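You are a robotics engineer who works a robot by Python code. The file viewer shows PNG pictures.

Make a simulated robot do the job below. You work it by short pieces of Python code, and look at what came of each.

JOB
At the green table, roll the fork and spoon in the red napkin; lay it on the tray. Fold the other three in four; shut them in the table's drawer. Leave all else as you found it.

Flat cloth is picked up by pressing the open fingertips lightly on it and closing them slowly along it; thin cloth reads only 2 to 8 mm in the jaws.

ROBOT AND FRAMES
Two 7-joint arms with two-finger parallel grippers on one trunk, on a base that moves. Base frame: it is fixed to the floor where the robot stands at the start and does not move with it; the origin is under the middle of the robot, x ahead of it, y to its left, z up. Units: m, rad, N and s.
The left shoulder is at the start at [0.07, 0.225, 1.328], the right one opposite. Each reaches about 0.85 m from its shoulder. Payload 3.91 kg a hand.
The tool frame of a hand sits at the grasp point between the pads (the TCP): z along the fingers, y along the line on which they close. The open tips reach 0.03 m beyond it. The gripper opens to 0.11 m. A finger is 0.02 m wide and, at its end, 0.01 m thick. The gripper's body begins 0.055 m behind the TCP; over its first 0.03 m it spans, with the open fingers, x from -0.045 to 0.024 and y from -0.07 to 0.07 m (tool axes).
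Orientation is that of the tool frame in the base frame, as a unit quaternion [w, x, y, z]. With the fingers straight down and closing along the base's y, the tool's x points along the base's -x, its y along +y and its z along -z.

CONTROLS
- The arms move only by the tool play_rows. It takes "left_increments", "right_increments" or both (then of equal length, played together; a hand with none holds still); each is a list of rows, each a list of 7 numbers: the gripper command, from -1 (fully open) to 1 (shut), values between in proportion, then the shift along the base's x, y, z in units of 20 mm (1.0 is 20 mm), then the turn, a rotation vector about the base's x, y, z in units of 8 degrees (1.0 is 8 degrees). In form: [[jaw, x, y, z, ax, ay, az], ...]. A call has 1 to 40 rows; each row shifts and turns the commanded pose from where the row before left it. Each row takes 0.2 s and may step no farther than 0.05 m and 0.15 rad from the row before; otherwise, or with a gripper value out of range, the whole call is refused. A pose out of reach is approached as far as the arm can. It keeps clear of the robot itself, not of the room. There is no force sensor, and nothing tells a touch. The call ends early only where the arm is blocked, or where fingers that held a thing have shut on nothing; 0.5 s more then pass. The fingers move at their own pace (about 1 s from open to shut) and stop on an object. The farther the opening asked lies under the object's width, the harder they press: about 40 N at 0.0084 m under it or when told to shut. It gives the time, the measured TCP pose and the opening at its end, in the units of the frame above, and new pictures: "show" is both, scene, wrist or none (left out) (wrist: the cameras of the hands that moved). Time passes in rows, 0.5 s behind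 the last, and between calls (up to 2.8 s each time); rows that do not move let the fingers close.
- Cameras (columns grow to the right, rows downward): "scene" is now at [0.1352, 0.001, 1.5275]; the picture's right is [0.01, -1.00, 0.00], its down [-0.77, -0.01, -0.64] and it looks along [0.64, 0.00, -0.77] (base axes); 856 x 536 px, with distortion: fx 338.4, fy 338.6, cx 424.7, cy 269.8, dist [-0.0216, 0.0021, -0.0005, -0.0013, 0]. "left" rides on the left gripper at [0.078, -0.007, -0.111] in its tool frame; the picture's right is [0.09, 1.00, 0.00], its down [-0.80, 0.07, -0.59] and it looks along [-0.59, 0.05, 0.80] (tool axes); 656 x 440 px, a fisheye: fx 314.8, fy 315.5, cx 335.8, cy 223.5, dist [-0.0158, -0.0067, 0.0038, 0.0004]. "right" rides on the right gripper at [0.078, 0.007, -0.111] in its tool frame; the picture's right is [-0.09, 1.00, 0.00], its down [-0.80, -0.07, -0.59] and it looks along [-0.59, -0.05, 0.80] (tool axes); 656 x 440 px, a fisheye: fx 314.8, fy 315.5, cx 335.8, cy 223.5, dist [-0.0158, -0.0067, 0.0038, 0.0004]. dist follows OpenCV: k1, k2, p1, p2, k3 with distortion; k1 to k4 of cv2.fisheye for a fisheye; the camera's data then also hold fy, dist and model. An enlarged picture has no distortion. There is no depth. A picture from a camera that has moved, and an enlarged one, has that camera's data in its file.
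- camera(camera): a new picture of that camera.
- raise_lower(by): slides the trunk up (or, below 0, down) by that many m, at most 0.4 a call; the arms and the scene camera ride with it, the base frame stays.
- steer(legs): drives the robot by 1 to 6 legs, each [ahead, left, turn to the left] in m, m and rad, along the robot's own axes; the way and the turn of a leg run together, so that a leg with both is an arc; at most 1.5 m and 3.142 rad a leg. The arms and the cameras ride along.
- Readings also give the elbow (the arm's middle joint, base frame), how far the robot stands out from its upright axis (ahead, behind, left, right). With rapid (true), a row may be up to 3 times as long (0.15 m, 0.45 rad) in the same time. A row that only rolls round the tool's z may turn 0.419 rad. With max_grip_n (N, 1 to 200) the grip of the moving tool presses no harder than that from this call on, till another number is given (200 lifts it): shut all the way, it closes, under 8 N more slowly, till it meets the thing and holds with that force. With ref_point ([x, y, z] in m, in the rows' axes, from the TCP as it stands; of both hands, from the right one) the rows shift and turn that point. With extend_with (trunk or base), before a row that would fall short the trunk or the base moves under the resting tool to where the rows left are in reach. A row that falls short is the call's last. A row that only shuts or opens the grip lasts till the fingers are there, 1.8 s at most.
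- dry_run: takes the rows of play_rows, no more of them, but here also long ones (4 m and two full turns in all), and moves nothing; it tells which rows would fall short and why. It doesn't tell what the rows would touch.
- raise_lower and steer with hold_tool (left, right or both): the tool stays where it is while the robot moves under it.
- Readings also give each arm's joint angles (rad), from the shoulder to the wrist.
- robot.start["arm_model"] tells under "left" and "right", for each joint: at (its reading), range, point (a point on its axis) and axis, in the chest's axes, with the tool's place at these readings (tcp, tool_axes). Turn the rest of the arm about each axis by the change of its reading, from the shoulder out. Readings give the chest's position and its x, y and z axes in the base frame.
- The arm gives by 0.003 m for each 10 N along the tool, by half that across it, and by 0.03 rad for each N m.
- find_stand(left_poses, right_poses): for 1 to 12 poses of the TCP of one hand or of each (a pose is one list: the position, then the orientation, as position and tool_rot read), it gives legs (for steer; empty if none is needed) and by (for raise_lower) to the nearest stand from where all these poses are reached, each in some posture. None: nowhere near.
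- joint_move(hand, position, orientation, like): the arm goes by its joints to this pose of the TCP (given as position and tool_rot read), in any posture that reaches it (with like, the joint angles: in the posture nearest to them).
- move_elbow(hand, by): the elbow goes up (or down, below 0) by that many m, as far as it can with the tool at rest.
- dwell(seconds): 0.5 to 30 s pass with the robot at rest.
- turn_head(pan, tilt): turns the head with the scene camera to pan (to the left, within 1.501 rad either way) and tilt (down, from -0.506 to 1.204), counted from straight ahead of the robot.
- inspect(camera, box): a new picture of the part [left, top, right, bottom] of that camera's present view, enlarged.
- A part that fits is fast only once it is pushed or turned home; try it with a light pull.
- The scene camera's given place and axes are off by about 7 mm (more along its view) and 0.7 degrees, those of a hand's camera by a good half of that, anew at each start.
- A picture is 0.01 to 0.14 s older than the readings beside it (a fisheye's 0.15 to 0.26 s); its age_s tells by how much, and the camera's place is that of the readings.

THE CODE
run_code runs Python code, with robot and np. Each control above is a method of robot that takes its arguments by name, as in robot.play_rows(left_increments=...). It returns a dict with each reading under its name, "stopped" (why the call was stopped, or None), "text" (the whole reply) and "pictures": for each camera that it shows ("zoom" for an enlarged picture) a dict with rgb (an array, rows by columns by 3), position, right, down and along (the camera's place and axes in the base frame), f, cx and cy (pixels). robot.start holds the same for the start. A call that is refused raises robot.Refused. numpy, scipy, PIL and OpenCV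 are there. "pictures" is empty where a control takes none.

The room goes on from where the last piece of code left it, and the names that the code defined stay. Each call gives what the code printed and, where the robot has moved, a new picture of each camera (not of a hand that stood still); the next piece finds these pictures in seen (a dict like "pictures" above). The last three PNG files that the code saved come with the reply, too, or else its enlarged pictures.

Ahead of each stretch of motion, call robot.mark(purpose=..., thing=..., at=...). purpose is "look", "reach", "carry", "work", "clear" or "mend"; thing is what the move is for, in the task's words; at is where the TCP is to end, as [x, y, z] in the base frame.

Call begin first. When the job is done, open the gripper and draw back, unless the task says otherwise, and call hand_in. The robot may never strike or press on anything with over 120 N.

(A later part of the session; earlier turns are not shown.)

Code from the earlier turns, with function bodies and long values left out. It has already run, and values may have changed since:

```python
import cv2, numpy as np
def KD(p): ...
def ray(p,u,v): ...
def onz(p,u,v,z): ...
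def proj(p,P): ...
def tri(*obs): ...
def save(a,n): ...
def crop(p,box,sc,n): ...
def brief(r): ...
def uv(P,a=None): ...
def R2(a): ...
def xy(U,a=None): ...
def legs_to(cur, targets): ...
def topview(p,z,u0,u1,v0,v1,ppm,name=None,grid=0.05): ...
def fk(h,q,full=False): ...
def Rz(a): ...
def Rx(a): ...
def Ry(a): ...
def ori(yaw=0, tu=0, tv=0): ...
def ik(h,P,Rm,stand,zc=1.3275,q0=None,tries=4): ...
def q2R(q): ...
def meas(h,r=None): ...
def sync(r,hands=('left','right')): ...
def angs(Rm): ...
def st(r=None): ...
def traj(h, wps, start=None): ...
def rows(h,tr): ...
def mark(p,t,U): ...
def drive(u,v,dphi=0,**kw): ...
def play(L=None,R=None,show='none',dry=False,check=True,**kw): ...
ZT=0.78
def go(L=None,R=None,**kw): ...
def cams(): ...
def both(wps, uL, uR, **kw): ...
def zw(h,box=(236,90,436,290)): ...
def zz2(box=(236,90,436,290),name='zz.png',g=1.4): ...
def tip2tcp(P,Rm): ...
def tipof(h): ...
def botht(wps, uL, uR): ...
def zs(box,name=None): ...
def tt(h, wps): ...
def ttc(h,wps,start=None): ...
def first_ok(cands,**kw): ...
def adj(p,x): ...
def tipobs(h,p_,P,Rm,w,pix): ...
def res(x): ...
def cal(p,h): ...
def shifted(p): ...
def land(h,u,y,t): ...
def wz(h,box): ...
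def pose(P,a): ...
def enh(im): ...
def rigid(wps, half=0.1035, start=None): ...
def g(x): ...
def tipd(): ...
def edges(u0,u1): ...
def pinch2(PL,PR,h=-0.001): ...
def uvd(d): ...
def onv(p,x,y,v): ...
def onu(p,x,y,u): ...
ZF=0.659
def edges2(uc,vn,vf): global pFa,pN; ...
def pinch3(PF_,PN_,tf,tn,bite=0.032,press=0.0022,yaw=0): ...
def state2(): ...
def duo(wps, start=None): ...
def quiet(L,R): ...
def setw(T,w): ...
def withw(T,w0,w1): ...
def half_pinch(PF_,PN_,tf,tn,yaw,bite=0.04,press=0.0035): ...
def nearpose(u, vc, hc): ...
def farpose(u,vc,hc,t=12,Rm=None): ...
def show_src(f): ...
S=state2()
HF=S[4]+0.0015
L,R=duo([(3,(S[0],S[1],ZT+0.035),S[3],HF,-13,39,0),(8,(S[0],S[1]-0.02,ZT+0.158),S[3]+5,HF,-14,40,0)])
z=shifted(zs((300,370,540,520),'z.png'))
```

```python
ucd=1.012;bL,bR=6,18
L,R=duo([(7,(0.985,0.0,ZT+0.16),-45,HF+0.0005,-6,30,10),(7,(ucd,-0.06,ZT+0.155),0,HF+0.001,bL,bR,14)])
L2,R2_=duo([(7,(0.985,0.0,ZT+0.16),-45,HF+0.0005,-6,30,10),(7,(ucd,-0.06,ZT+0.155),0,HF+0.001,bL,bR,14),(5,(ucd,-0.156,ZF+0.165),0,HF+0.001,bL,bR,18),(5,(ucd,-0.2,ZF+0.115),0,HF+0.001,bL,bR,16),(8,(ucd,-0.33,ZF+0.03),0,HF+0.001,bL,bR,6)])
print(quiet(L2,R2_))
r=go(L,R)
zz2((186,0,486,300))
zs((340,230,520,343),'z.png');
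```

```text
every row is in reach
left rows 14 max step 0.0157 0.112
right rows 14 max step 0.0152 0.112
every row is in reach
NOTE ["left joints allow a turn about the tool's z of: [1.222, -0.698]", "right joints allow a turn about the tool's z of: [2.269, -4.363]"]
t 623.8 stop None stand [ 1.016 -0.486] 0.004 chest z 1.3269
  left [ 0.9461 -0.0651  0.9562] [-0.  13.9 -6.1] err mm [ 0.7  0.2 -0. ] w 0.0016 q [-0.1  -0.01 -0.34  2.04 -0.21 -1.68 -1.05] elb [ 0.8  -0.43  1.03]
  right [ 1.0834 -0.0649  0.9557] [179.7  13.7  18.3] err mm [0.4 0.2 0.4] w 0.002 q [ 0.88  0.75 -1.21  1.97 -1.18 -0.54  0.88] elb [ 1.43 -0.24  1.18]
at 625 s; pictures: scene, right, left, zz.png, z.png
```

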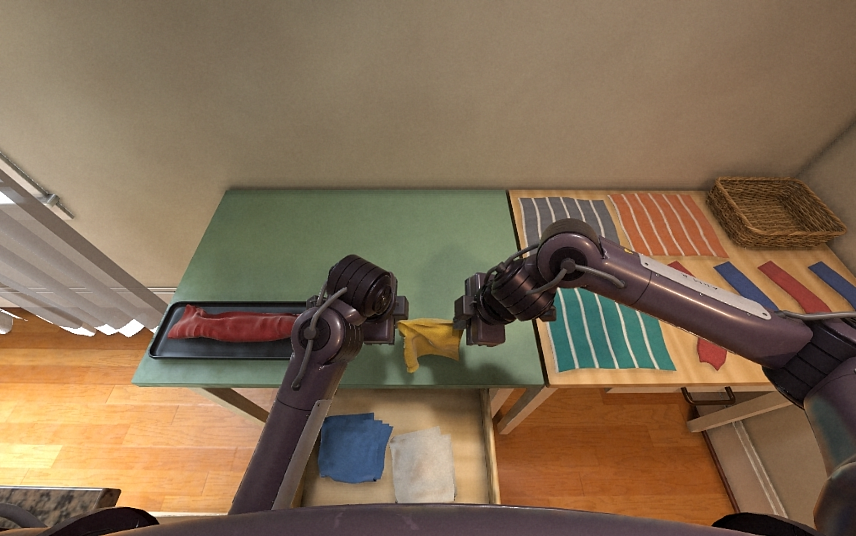

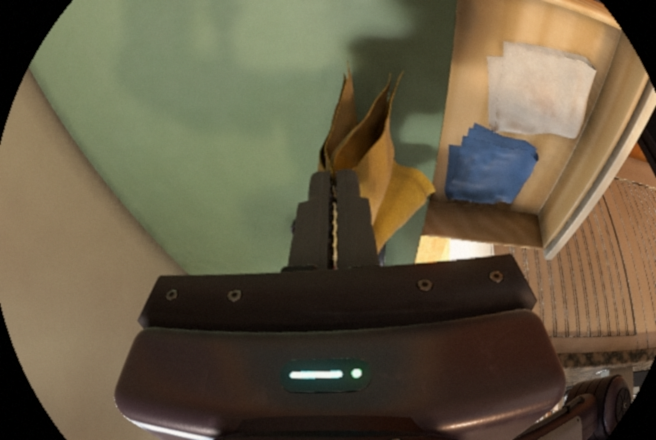

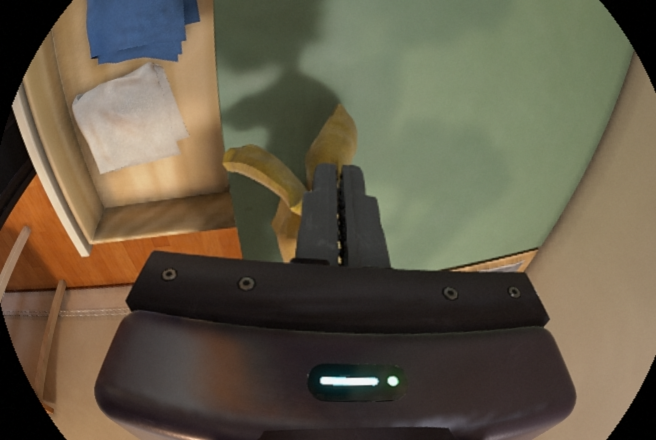

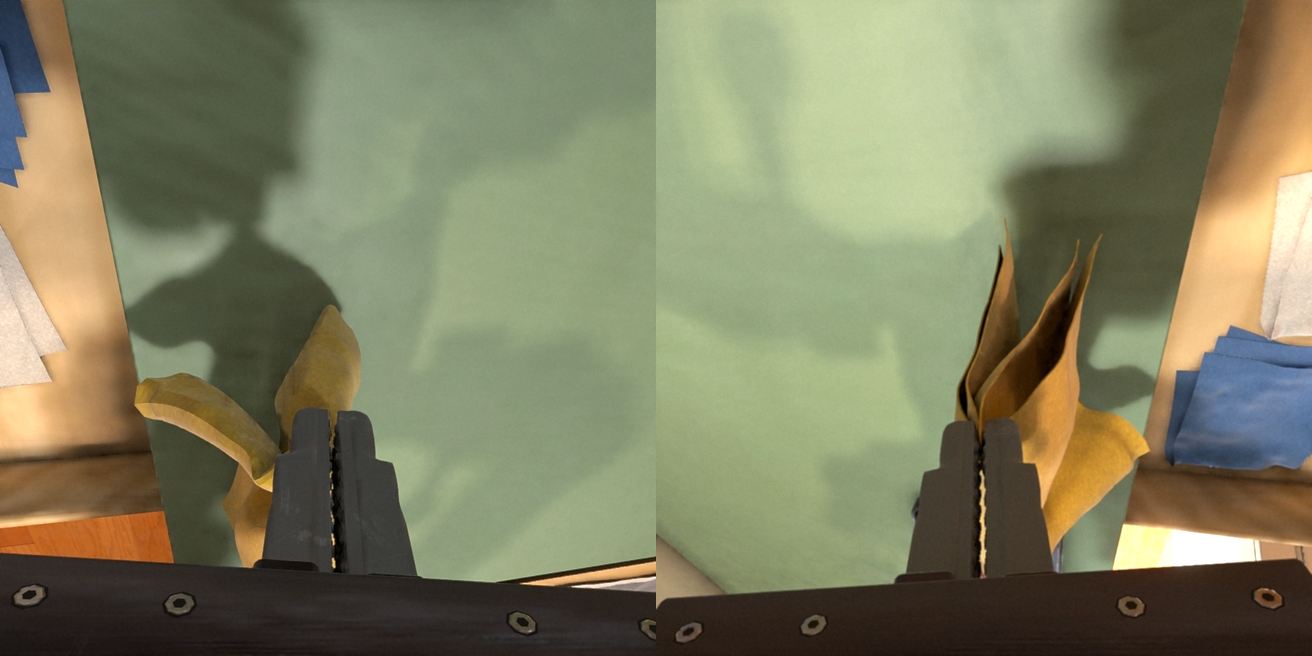

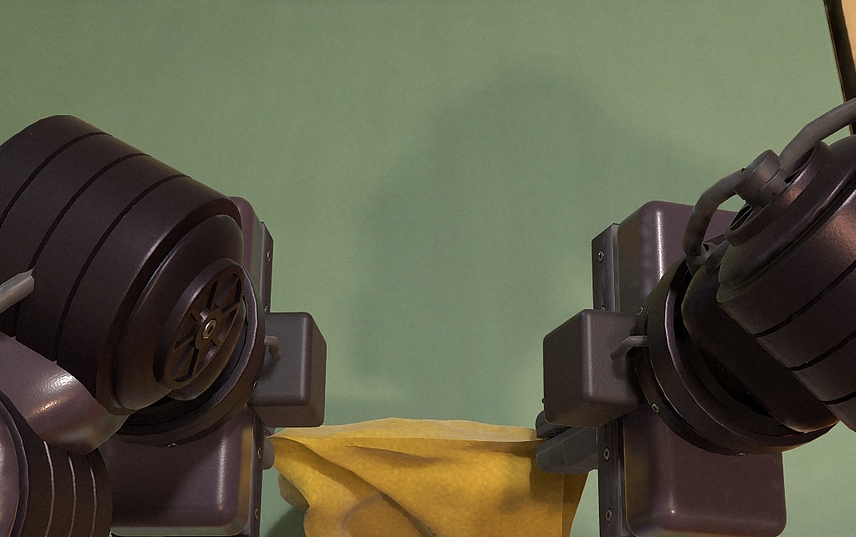

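```python
z=zs((370,300,490,385),'z.png')
pl=wz('left',(186,0,486,300));pr=wz('right',(186,0,486,300));ps=shifted(z)
print(ps['rgb'].shape,pl['rgb'].shape)
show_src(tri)
```

```text
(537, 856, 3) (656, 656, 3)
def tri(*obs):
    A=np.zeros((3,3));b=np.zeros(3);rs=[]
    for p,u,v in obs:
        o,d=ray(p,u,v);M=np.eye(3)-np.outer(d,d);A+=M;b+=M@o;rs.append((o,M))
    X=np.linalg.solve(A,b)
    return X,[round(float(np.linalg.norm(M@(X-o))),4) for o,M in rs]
at 625 s; pictures: z.png
```

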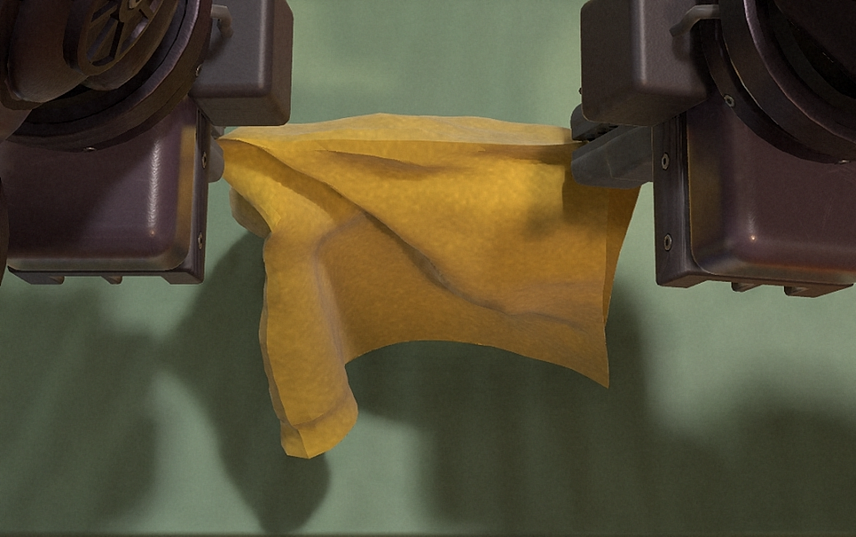

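```python
ucd=1.0
c=[]
for aL,aR in ((-20,42),(-17,40),(-14,38),(-12,36)):
    L,R=duo([(5,(ucd+0.004,-0.13,ZT+0.15),0,HF+0.001,(aL+6)/2,(aR+18)/2,12),(5,(ucd,-0.17,ZF+0.205),0,HF+0.001,aL,aR,8)])
    print(aL,aR,quiet(L,R)[:300]);c.append((L,R))
```

```text
-20 42 every row is in reach
-17 40 every row is in reach
-14 38 every row is in reach
-12 36 every row is in reach
at 625 s; pictures: scene
```

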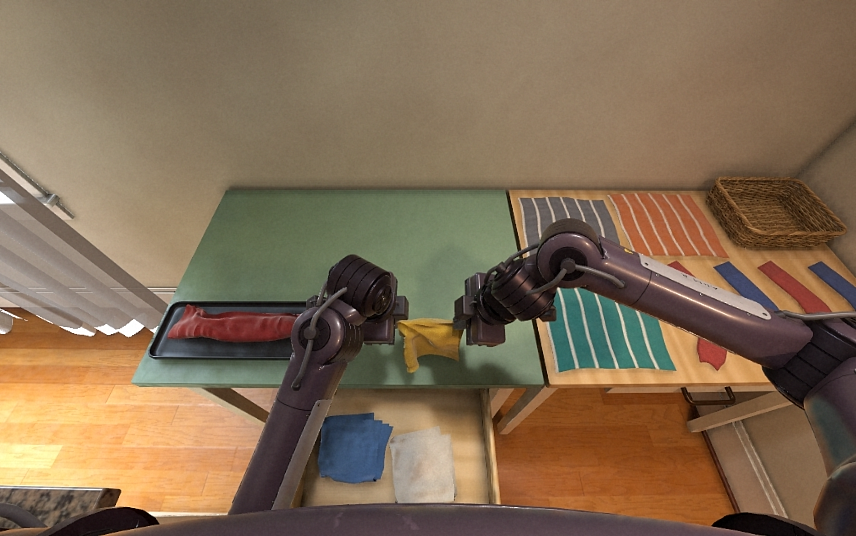

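```python
L,R=duo([(6,(ucd+0.003,-0.152,ZT+0.145),0,HF+0.001,-12,34,11),(5,(ucd,-0.165,ZF+0.2),0,HF+0.0015,-20,42,8)])
r=go(L,R)
zz2((186,0,486,300))
z=zs((350,360,490,448),'z.png')
```

```text
left rows 11 max step 0.0215 0.064
right rows 11 max step 0.0214 0.056
every row is in reach
NOTE ["left joints allow a turn about the tool's z of: [2.967, 0.0]", "right joints allow a turn about the tool's z of: [3.142, -3.491]"]
t 628.7 stop None stand [ 1.016 -0.486] 0.004 chest z 1.3269
  left [ 0.9433 -0.1684  0.8797] [-0.1  8.  19.8] err mm [ 0.5 -0.5  0.2] w 0.0016 q [ 0.26  0.44 -1.23  1.92  0.42 -1.9  -0.79] elb [ 0.68 -0.34  1.06]
  right [ 1.0789 -0.1678  0.8752] [180.    7.9  42. ] err mm [-0.5 -0.5  0. ] w 0.002 q [ 0.46  1.   -1.26  2.   -0.55 -0.18  0.4 ] elb [ 1.49 -0.34  1.17]
at 629 s; pictures: scene, right, left, zz.png, z.png
```

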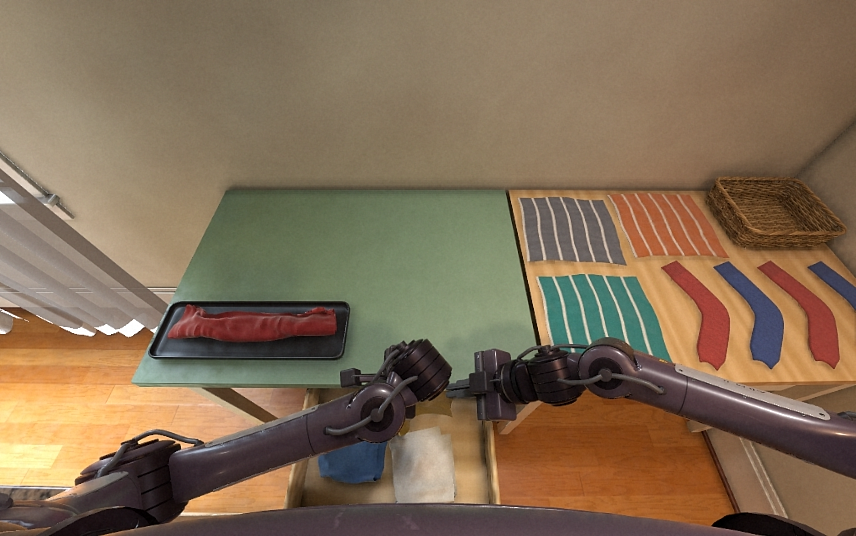

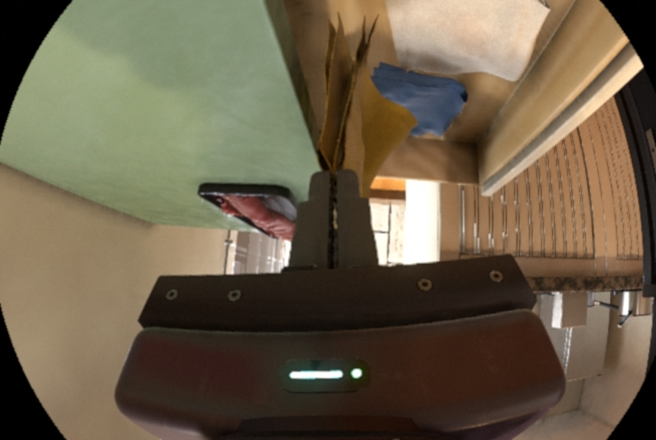

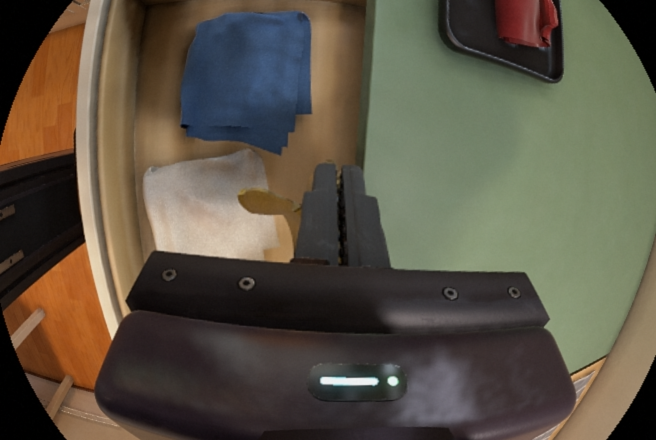

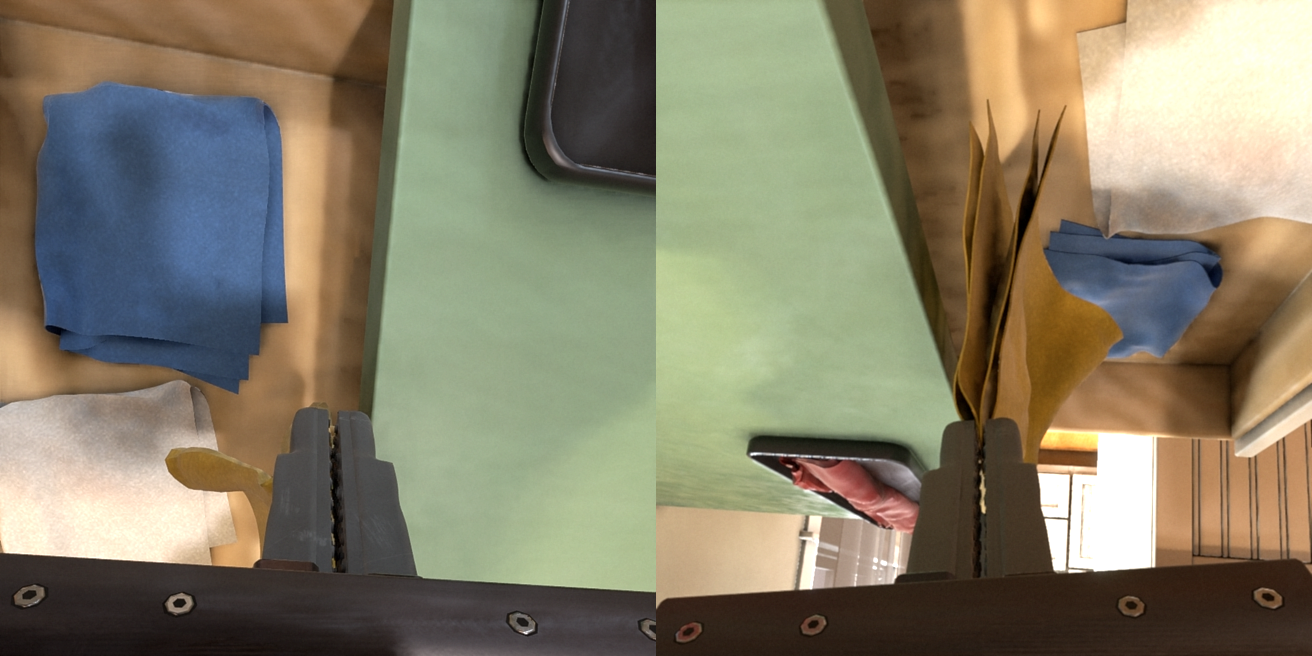

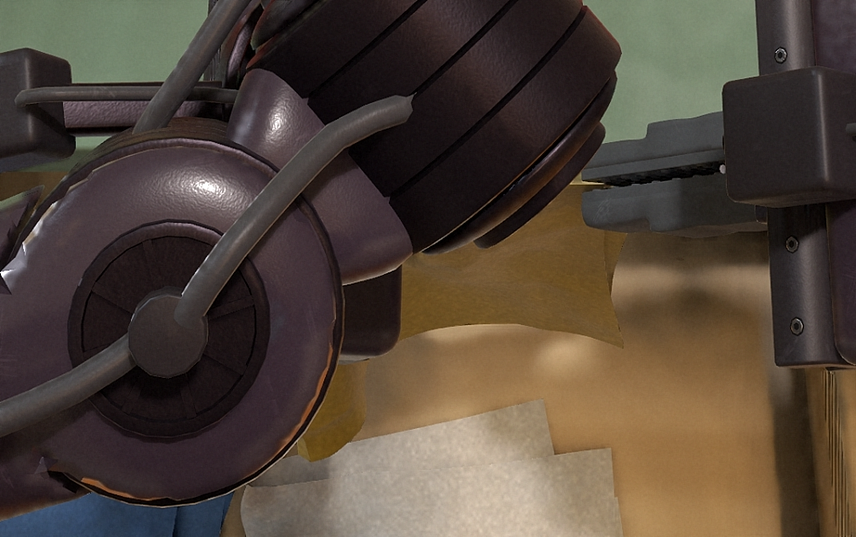

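```python
pl=wz('left',(186,0,486,300));pr=wz('right',(186,0,486,300));ps=shifted(z)
def R3(X): return np.round(np.r_[uv(X[:2]),X[2]-ZF],4)
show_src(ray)
for obs in [((pl,168,460),(pr,466,336),(ps,315,460)),((pr,410,107),(ps,623,346))]:
    X,e=tri(*obs);print(X,R3(X),e)
```

```text
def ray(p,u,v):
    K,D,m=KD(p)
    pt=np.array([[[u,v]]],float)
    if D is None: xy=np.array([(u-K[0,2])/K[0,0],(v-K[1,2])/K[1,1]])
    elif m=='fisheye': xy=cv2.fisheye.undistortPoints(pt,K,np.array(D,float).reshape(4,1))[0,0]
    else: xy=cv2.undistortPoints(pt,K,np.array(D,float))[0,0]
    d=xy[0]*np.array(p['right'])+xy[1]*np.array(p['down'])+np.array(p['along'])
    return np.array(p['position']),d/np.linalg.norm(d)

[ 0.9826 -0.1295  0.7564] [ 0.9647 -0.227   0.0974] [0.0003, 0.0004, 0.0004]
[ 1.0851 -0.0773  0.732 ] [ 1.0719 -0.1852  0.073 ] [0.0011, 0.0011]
at 629 s; pictures: 838_zoom.png, 839_zoom.png
```

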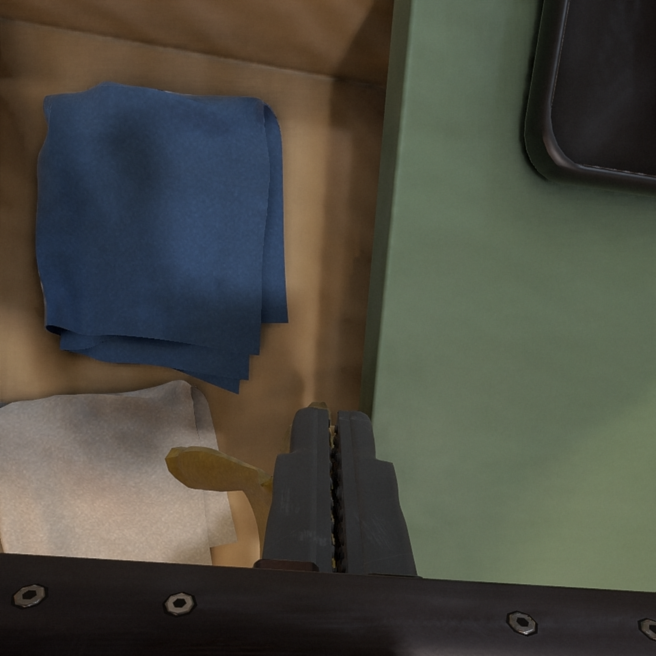

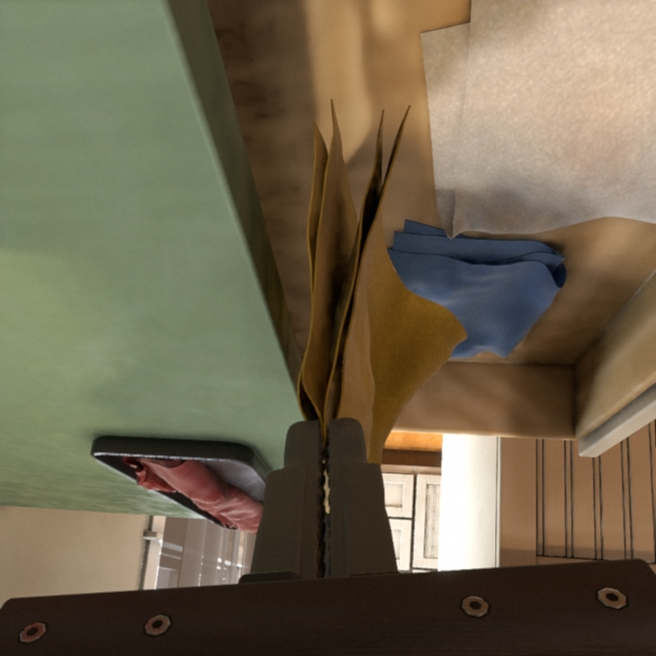

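```python
HF2=HF+0.001;ucd=1.005
def layplan(a0,a1,t0):
    return [(5,(ucd,-0.25,ZF+0.168),0,HF2,(a0[0]-20)/2,(a0[1]+42)/2,(8+t0)/2),(6,(ucd,-0.340,ZF+0.154),0,HF2,*a0,t0)],\
           [(2,(ucd,-0.338,ZF+0.142),0,HF2,*a0,t0),(4,(ucd,-0.302,ZF+0.119),0,HF2,a0[0]+3,a0[1]-3,t0),(5,(ucd,-0.251,ZF+0.068),0,HF2,(a0[0]+3*a1[0])/4,(a0[1]+3*a1[1])/4,(t0+10)/2),(4,(ucd,-0.214,ZF+0.033),0,HF2,*a1,10)]
for a0,t0 in (((-14,38),0),((-12,36),-5),((-8,32),0),((-8,32),-6),((-4,28),0)):
    A,B=layplan(a0,(0,23),t0);L,R=duo(A+B);print(a0,t0,quiet(L,R)[:500])
```

```text
(-14, 38) 0 left hand would fall short: row 7, 8, 9, 10 (row 7: the arm would meet the robot's body; short by 0.02 m and 0.017 rad; another posture of the arm reaches the last pose; with extend_with the robot looks for a place from which the rows are in reach)
(-12, 36) -5 every row is in reach
(-8, 32) 0 every row is in reach
(-8, 32) -6 every row is in reach
(-4, 28) 0 every row is in reach
at 629 s; pictures: scene
```

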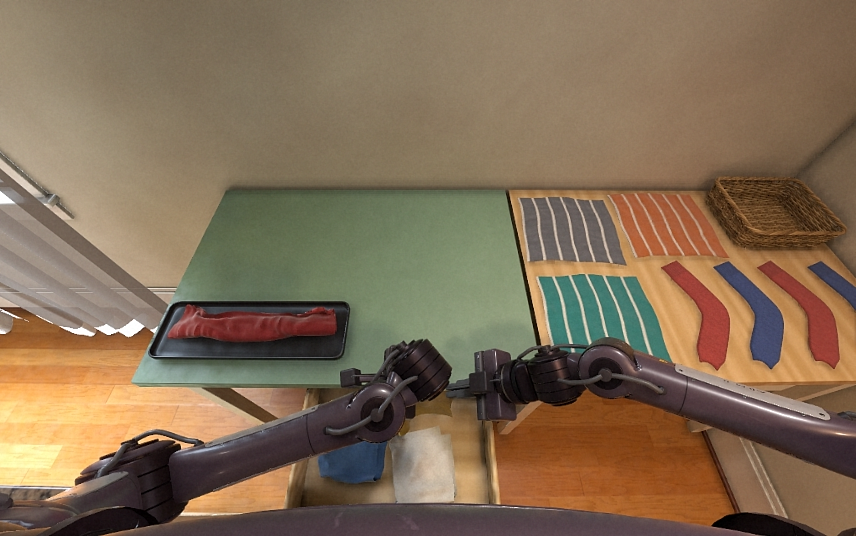

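```python
a0=(-10,34);t0=-1
A=[(5,(ucd,-0.25,ZF+0.166),0,HF2,-14,38,2),(6,(ucd,-0.334,ZF+0.153),0,HF2,*a0,t0)]
mark('carry','yellow napkin',(1.07,-0.214,ZF+0.053))
L,R=duo(A);r=go(L,R)
zz2((186,0,486,300))
```

```text
left rows 11 max step 0.0196 0.036
right rows 11 max step 0.0197 0.03
every row is in reach
NOTE ["left joints allow a turn about the tool's z of: [3.316, -0.175]", "right joints allow a turn about the tool's z of: [2.793, -3.491]"]
t 632.1 stop None stand [ 1.016 -0.486] 0.004 chest z 1.3272
  left [ 0.9442 -0.3344  0.8338] [ 0.  -1.1 10. ] err mm [-0.4 -0.8  0.1] w 0.0016 q [-0.06  0.6  -1.36  2.08  0.49 -1.67 -0.68] elb [ 0.64 -0.43  1.07]
  right [ 1.0818 -0.3351  0.8312] [179.8  -0.9  34.3] err mm [ 0.2 -1.4  1. ] w 0.002 q [ 0.21  1.05 -1.46  2.14 -0.33 -0.45  0.29] elb [ 1.49 -0.38  1.17]
at 632 s; pictures: scene, right, left, zz.png
```

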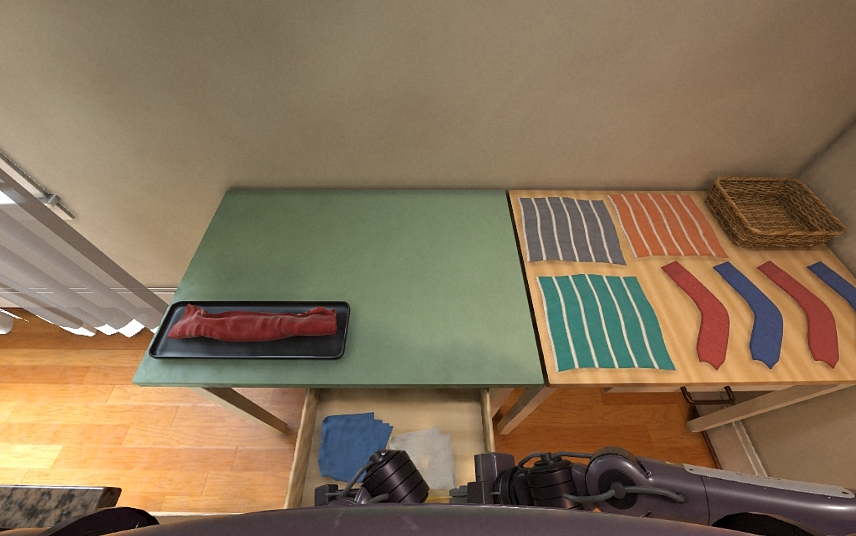

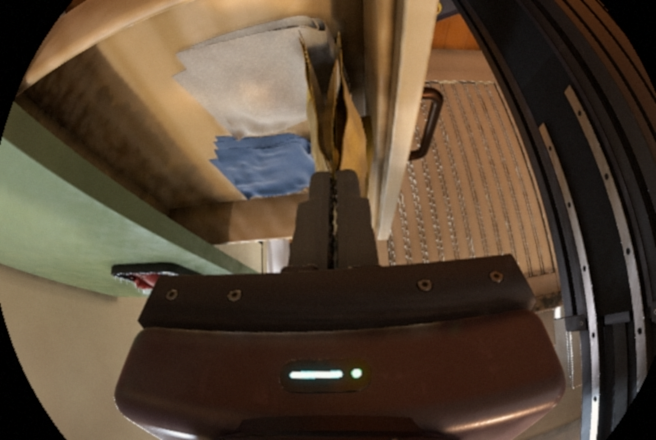

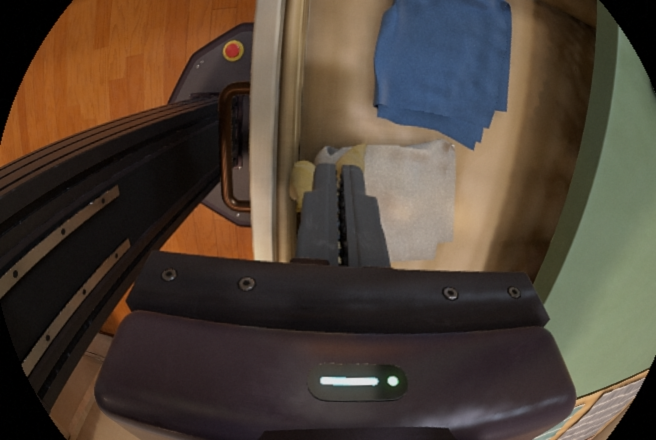

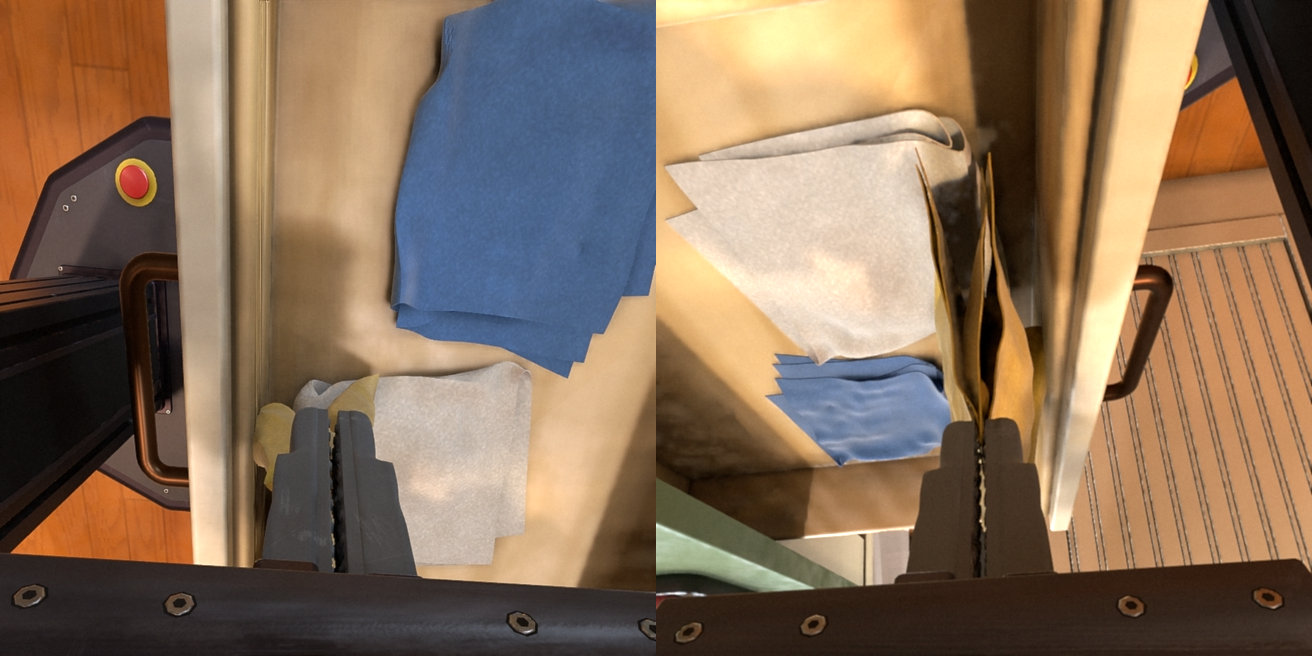

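```python
B=[(2,(ucd,-0.343,ZF+0.146),0,HF2,-9,33,-1),(2,(ucd,-0.337,ZF+0.137),0,HF2,-9,33,0),(4,(ucd,-0.298,ZF+0.116),0,HF2,-7,31,3),(5,(ucd,-0.247,ZF+0.067),0,HF2,-3,26,8),(5,(ucd,-0.206,ZF+0.034),0,HF2,0,22,13)]
L,R=duo(B);r=go(L,R)
zz2((236,20,636,420))
z=zs((350,410,490,498),'z.png')
```

```text
left rows 18 max step 0.015 0.024
right rows 18 max step 0.0148 0.027
every row is in reach
NOTE ["left joints allow a turn about the tool's z of: [4.363, -1.571]", "right joints allow a turn about the tool's z of: [4.189, -3.84]"]
t 637.2 stop None stand [ 1.016 -0.486] 0.004 chest z 1.3277
  left [ 0.9405 -0.2117  0.7145] [ 0.1 13.  -0.2] err mm [-0.3 -0.8  0.1] w 0.0016 q [-0.25  0.36 -0.85  1.64  0.26 -1.04 -0.91] elb [ 0.7  -0.48  1.05]
  right [ 1.0768 -0.2109  0.7128] [-179.9   12.7   22. ] err mm [-0.6 -0.3 -0.1] w 0.002 q [ 0.3   0.7  -1.45  1.63 -0.21 -0.54  0.08] elb [ 1.42 -0.35  1.1 ]
at 637 s; pictures: scene, right, left, zz.png, z.png
```

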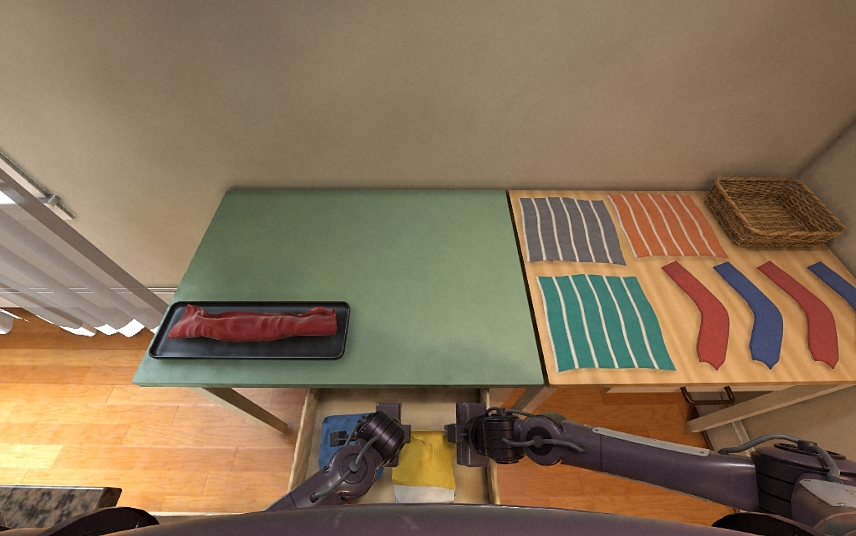

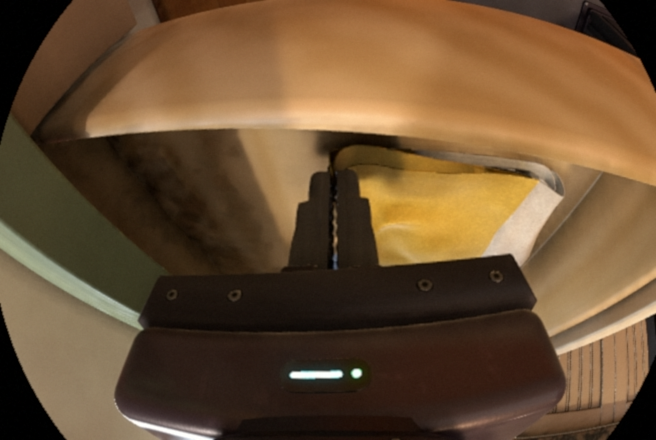

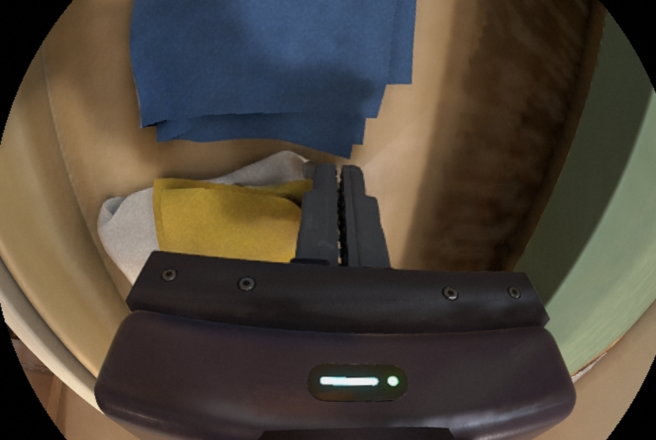

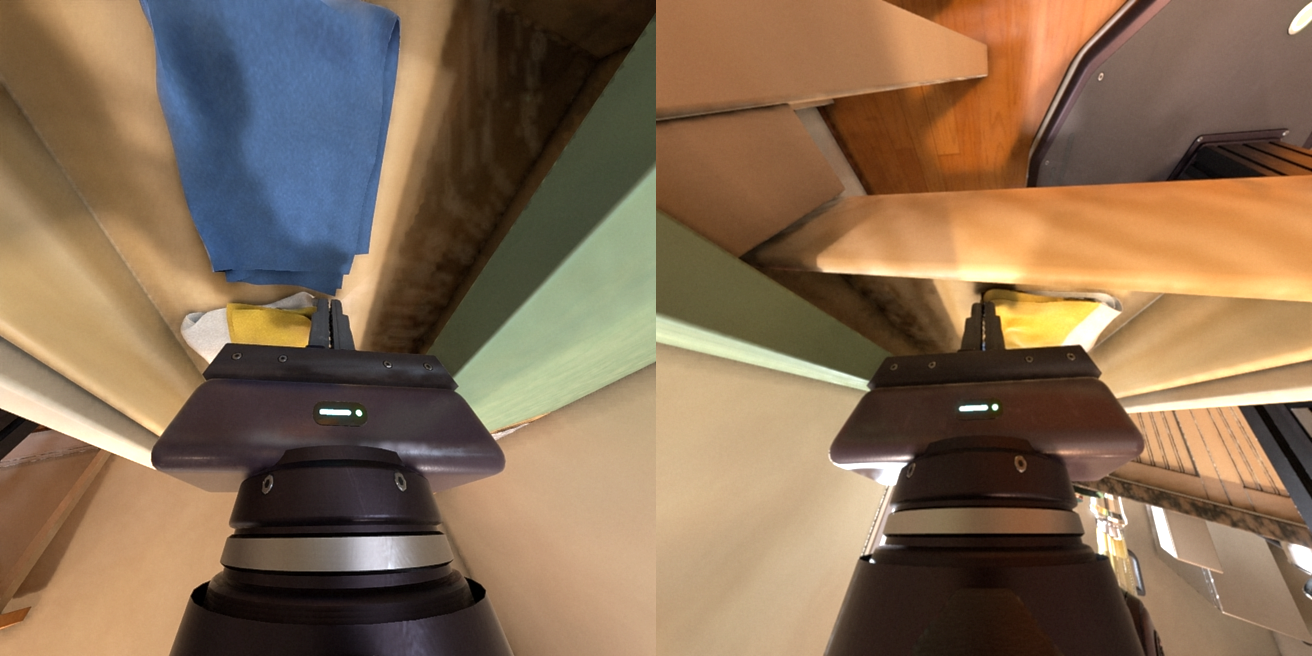

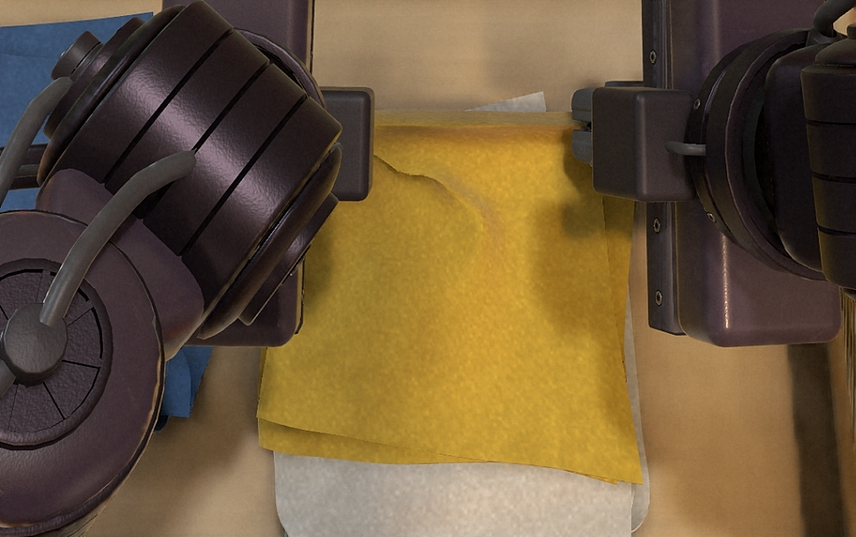

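```python
mark('clear','yellow napkin',(1.08,-0.25,ZF+0.2))
r=go(traj('left',[(3,None,None,0.018),(1,None,None,None)]),traj('right',[(3,None,None,0.018),(1,None,None,None)]))
L,R=duo([(3,(ucd,-0.201,ZF+0.044),0,HF2,0,22,13),(3,(ucd,-0.188,ZF+0.063),0,HF2+0.003,0,22,12),(6,(ucd,-0.2,ZF+0.18),0,HF2+0.03,6,22,12)])
r=go(setw(L,0.018),setw(R,0.018))
z=shifted(zs((300,385,520,523),'z.png'))
a=topview(z,ZF+0.01,0.74,1.17,-0.39,-0.10,2500,'t.png',0.02)
zz2((156,0,516,300))
```

```text
left rows 4 max step 0.0 0.0
right rows 4 max step 0.0 0.0
every row is in reach
NOTE ["left joints allow a turn about the tool's z of: [4.363, -1.571]", "right joints allow a turn about the tool's z of: [4.189, -3.84]"]
t 640.2 stop None stand [ 1.016 -0.486] 0.004 chest z 1.3277
  left [ 0.9395 -0.2101  0.7138] [ 0.  12.8 -0.1] err mm [-1.3  0.8 -0.6] w 0.0181 q [-0.25  0.36 -0.84  1.63  0.26 -1.04 -0.91] elb [ 0.7  -0.48  1.05]
  right [ 1.0772 -0.2109  0.7125] [180.   12.8  22.1] err mm [-0.2 -0.3 -0.4] w 0.018 q [ 0.3   0.7  -1.45  1.63 -0.2  -0.54  0.08] elb [ 1.42 -0.35  1.1 ]
left rows 12 max step 0.0284 0.028
right rows 12 max step 0.0283 0.008
every row is in reach
NOTE ["left joints allow a turn about the tool's z of: [4.363, -2.269]", "right joints allow a turn about the tool's z of: [3.665, -3.665]"]
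t 643.7 stop None stand [ 1.016 -0.486] 0.004 chest z 1.327
  left [ 0.9077 -0.2039  0.8598] [ 0.1 12.  -5.6] err mm [-0.8  0.6 -0.6] w 0.0181 q [-0.55  0.32 -0.42  2.18 -0.06 -1.32 -1.  ] elb [ 0.71 -0.56  1.07]
  right [ 1.1063 -0.2048  0.8589] [-179.9   11.9   22.1] err mm [-1.2 -0.5 -0.1] w 0.018 q [ 0.39  1.   -1.29  2.14 -0.59 -0.68  0.41] elb [ 1.48 -0.34  1.16]
at 644 s; pictures: scene, right, left, z.png, t.png, zz.png
```

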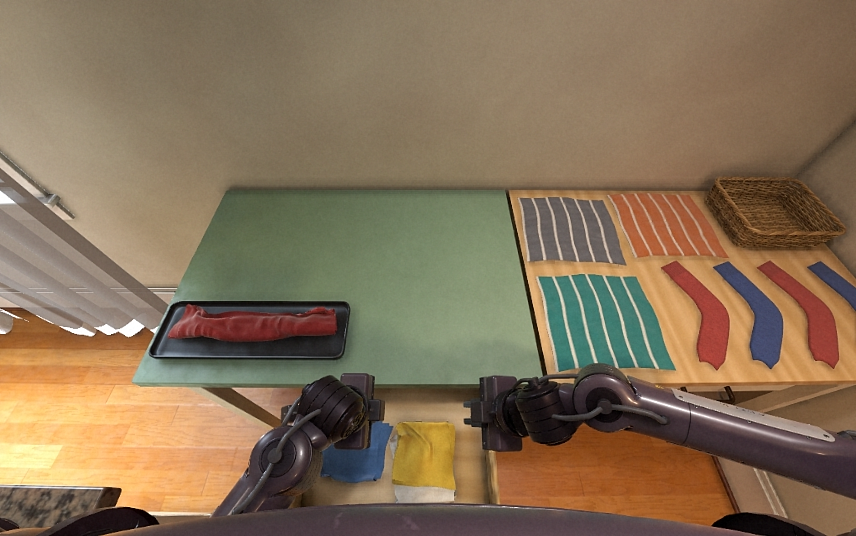

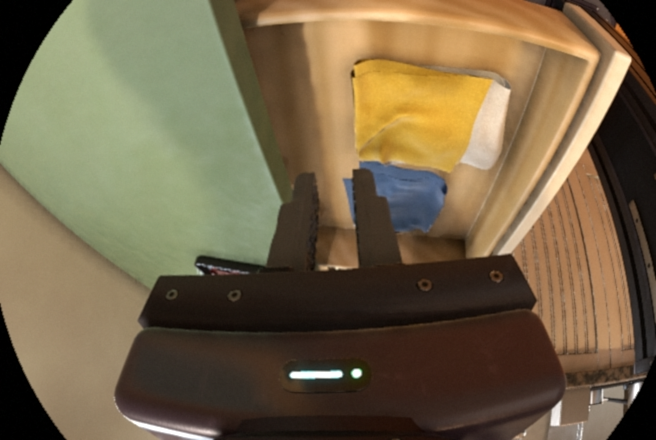

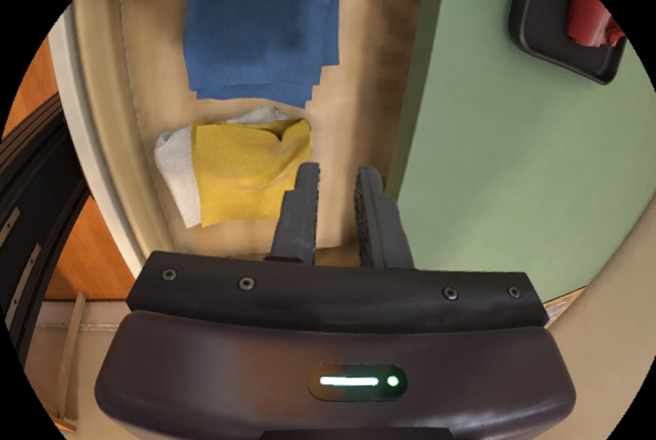

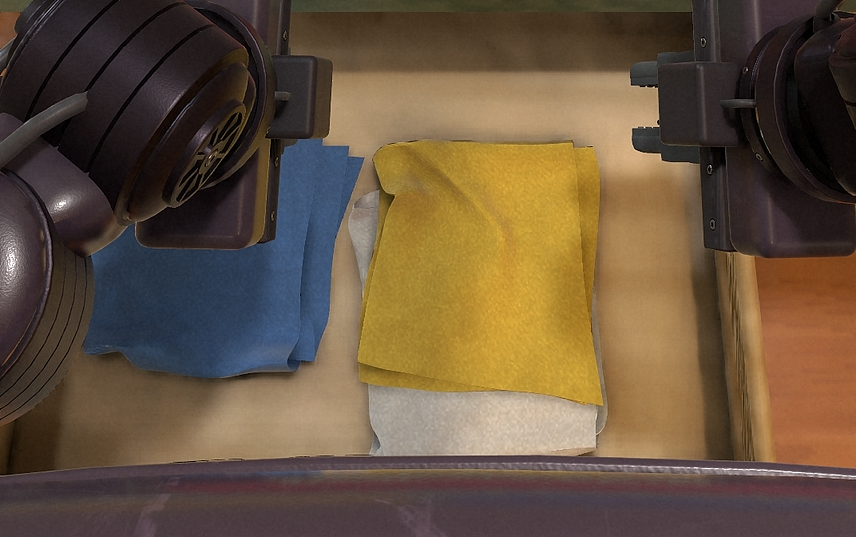

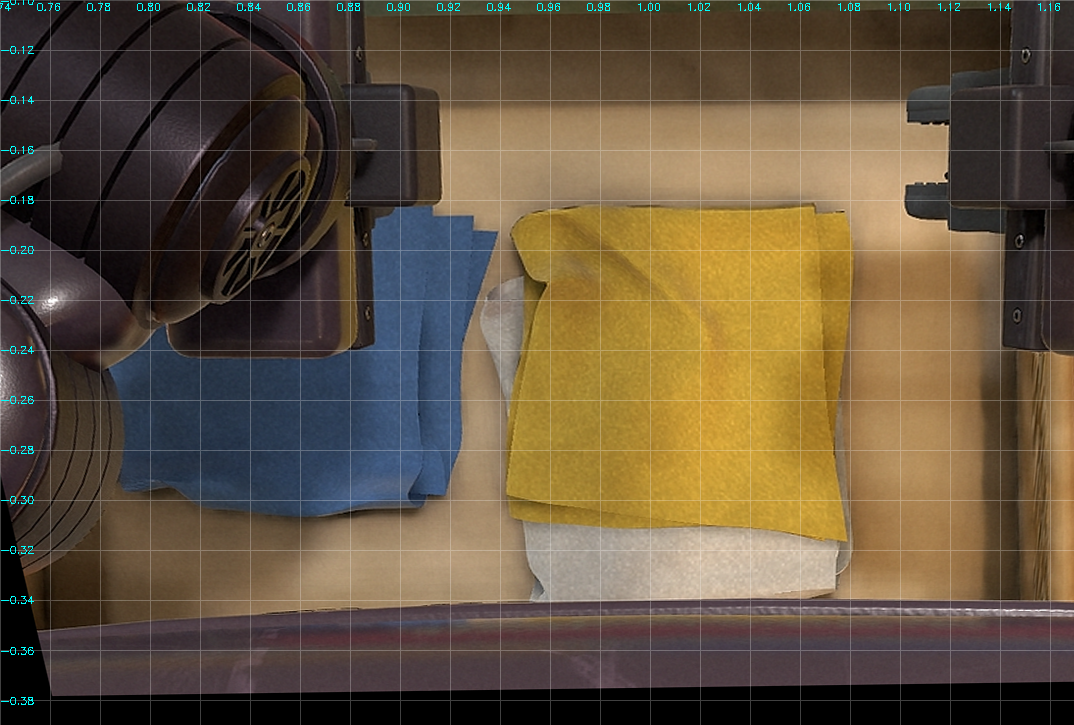

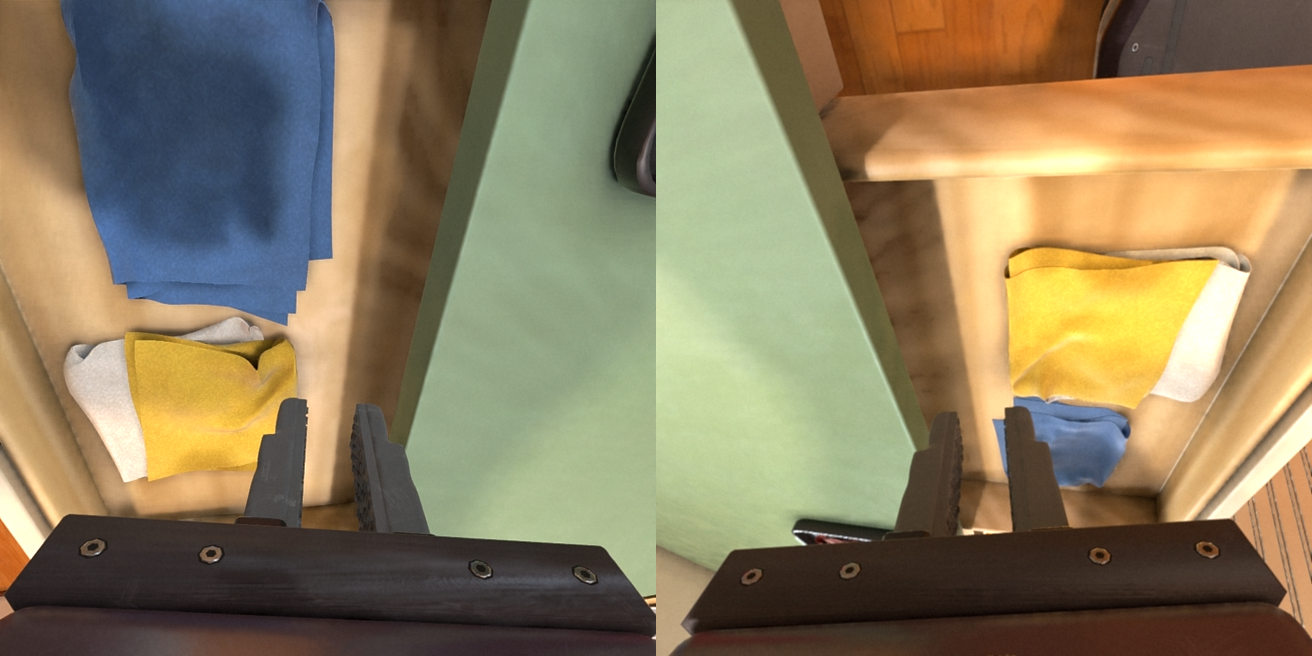

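```python
pl=wz('left',(166,0,386,160));pr=wz('right',(316,40,536,240));ps=shifted(zs((355,405,465,474)))
save(np.clip(pl['rgb']*1.5,0,255),'l.png');save(pr['rgb'],'r.png');save(ps['rgb'],'s.png')
print(pl['rgb'].shape,pr['rgb'].shape)
```

```text
(656, 656, 3) (656, 656, 3)
at 644 s; pictures: l.png, r.png, s.png
```

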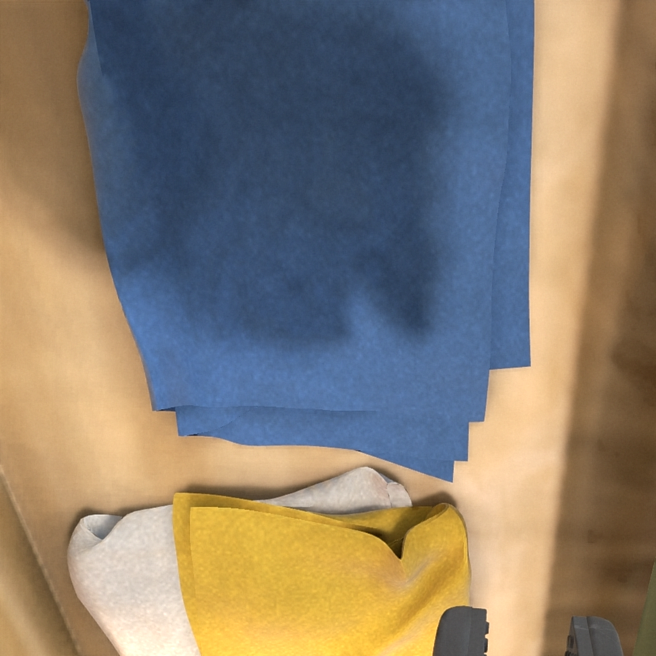

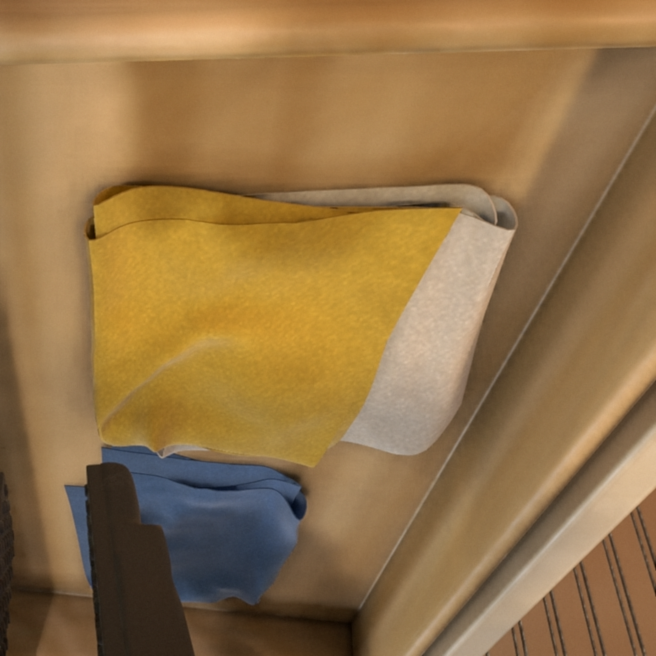

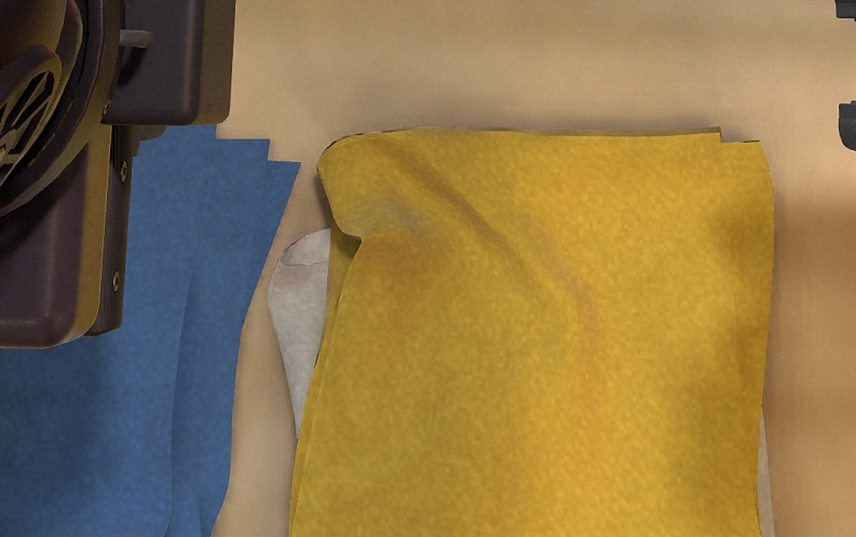

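```python
for nm,obs in [('wrinkle',((pl,401,559),(pr,162,457),(ps,361,238))),('D',((pl,453,481),(ps,300,163))),('C',((pl,468,461),(ps,269,139))),('A',((pl,530,366),(pr,65,485))),('yl corner',((pl,190,507),(pr,313,466)))]:
    X,e=tri(*obs);print(nm,R3(X),e)
for nm,px in (('A',(530,366)),('B',(485,421)),('C',(468,461)),('D',(453,481)),('AB',(490,369)),('Atop',(533,0)),('Btop',(511,0))):
    X=onz(pl,*px,ZF+0.002);print(nm,X)
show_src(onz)
```

```text
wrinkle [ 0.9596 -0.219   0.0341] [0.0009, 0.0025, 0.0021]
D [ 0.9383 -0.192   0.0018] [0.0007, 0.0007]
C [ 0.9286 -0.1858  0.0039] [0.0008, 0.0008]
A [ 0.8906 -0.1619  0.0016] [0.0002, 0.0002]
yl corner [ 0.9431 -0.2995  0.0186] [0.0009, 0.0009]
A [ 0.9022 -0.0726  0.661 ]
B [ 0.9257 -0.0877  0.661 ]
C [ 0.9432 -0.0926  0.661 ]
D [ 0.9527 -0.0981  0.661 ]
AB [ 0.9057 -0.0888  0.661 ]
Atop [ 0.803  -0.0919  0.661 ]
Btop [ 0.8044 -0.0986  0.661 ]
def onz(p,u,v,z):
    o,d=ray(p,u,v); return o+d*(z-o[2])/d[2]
at 644 s; pictures: none, as the robot has not moved
```

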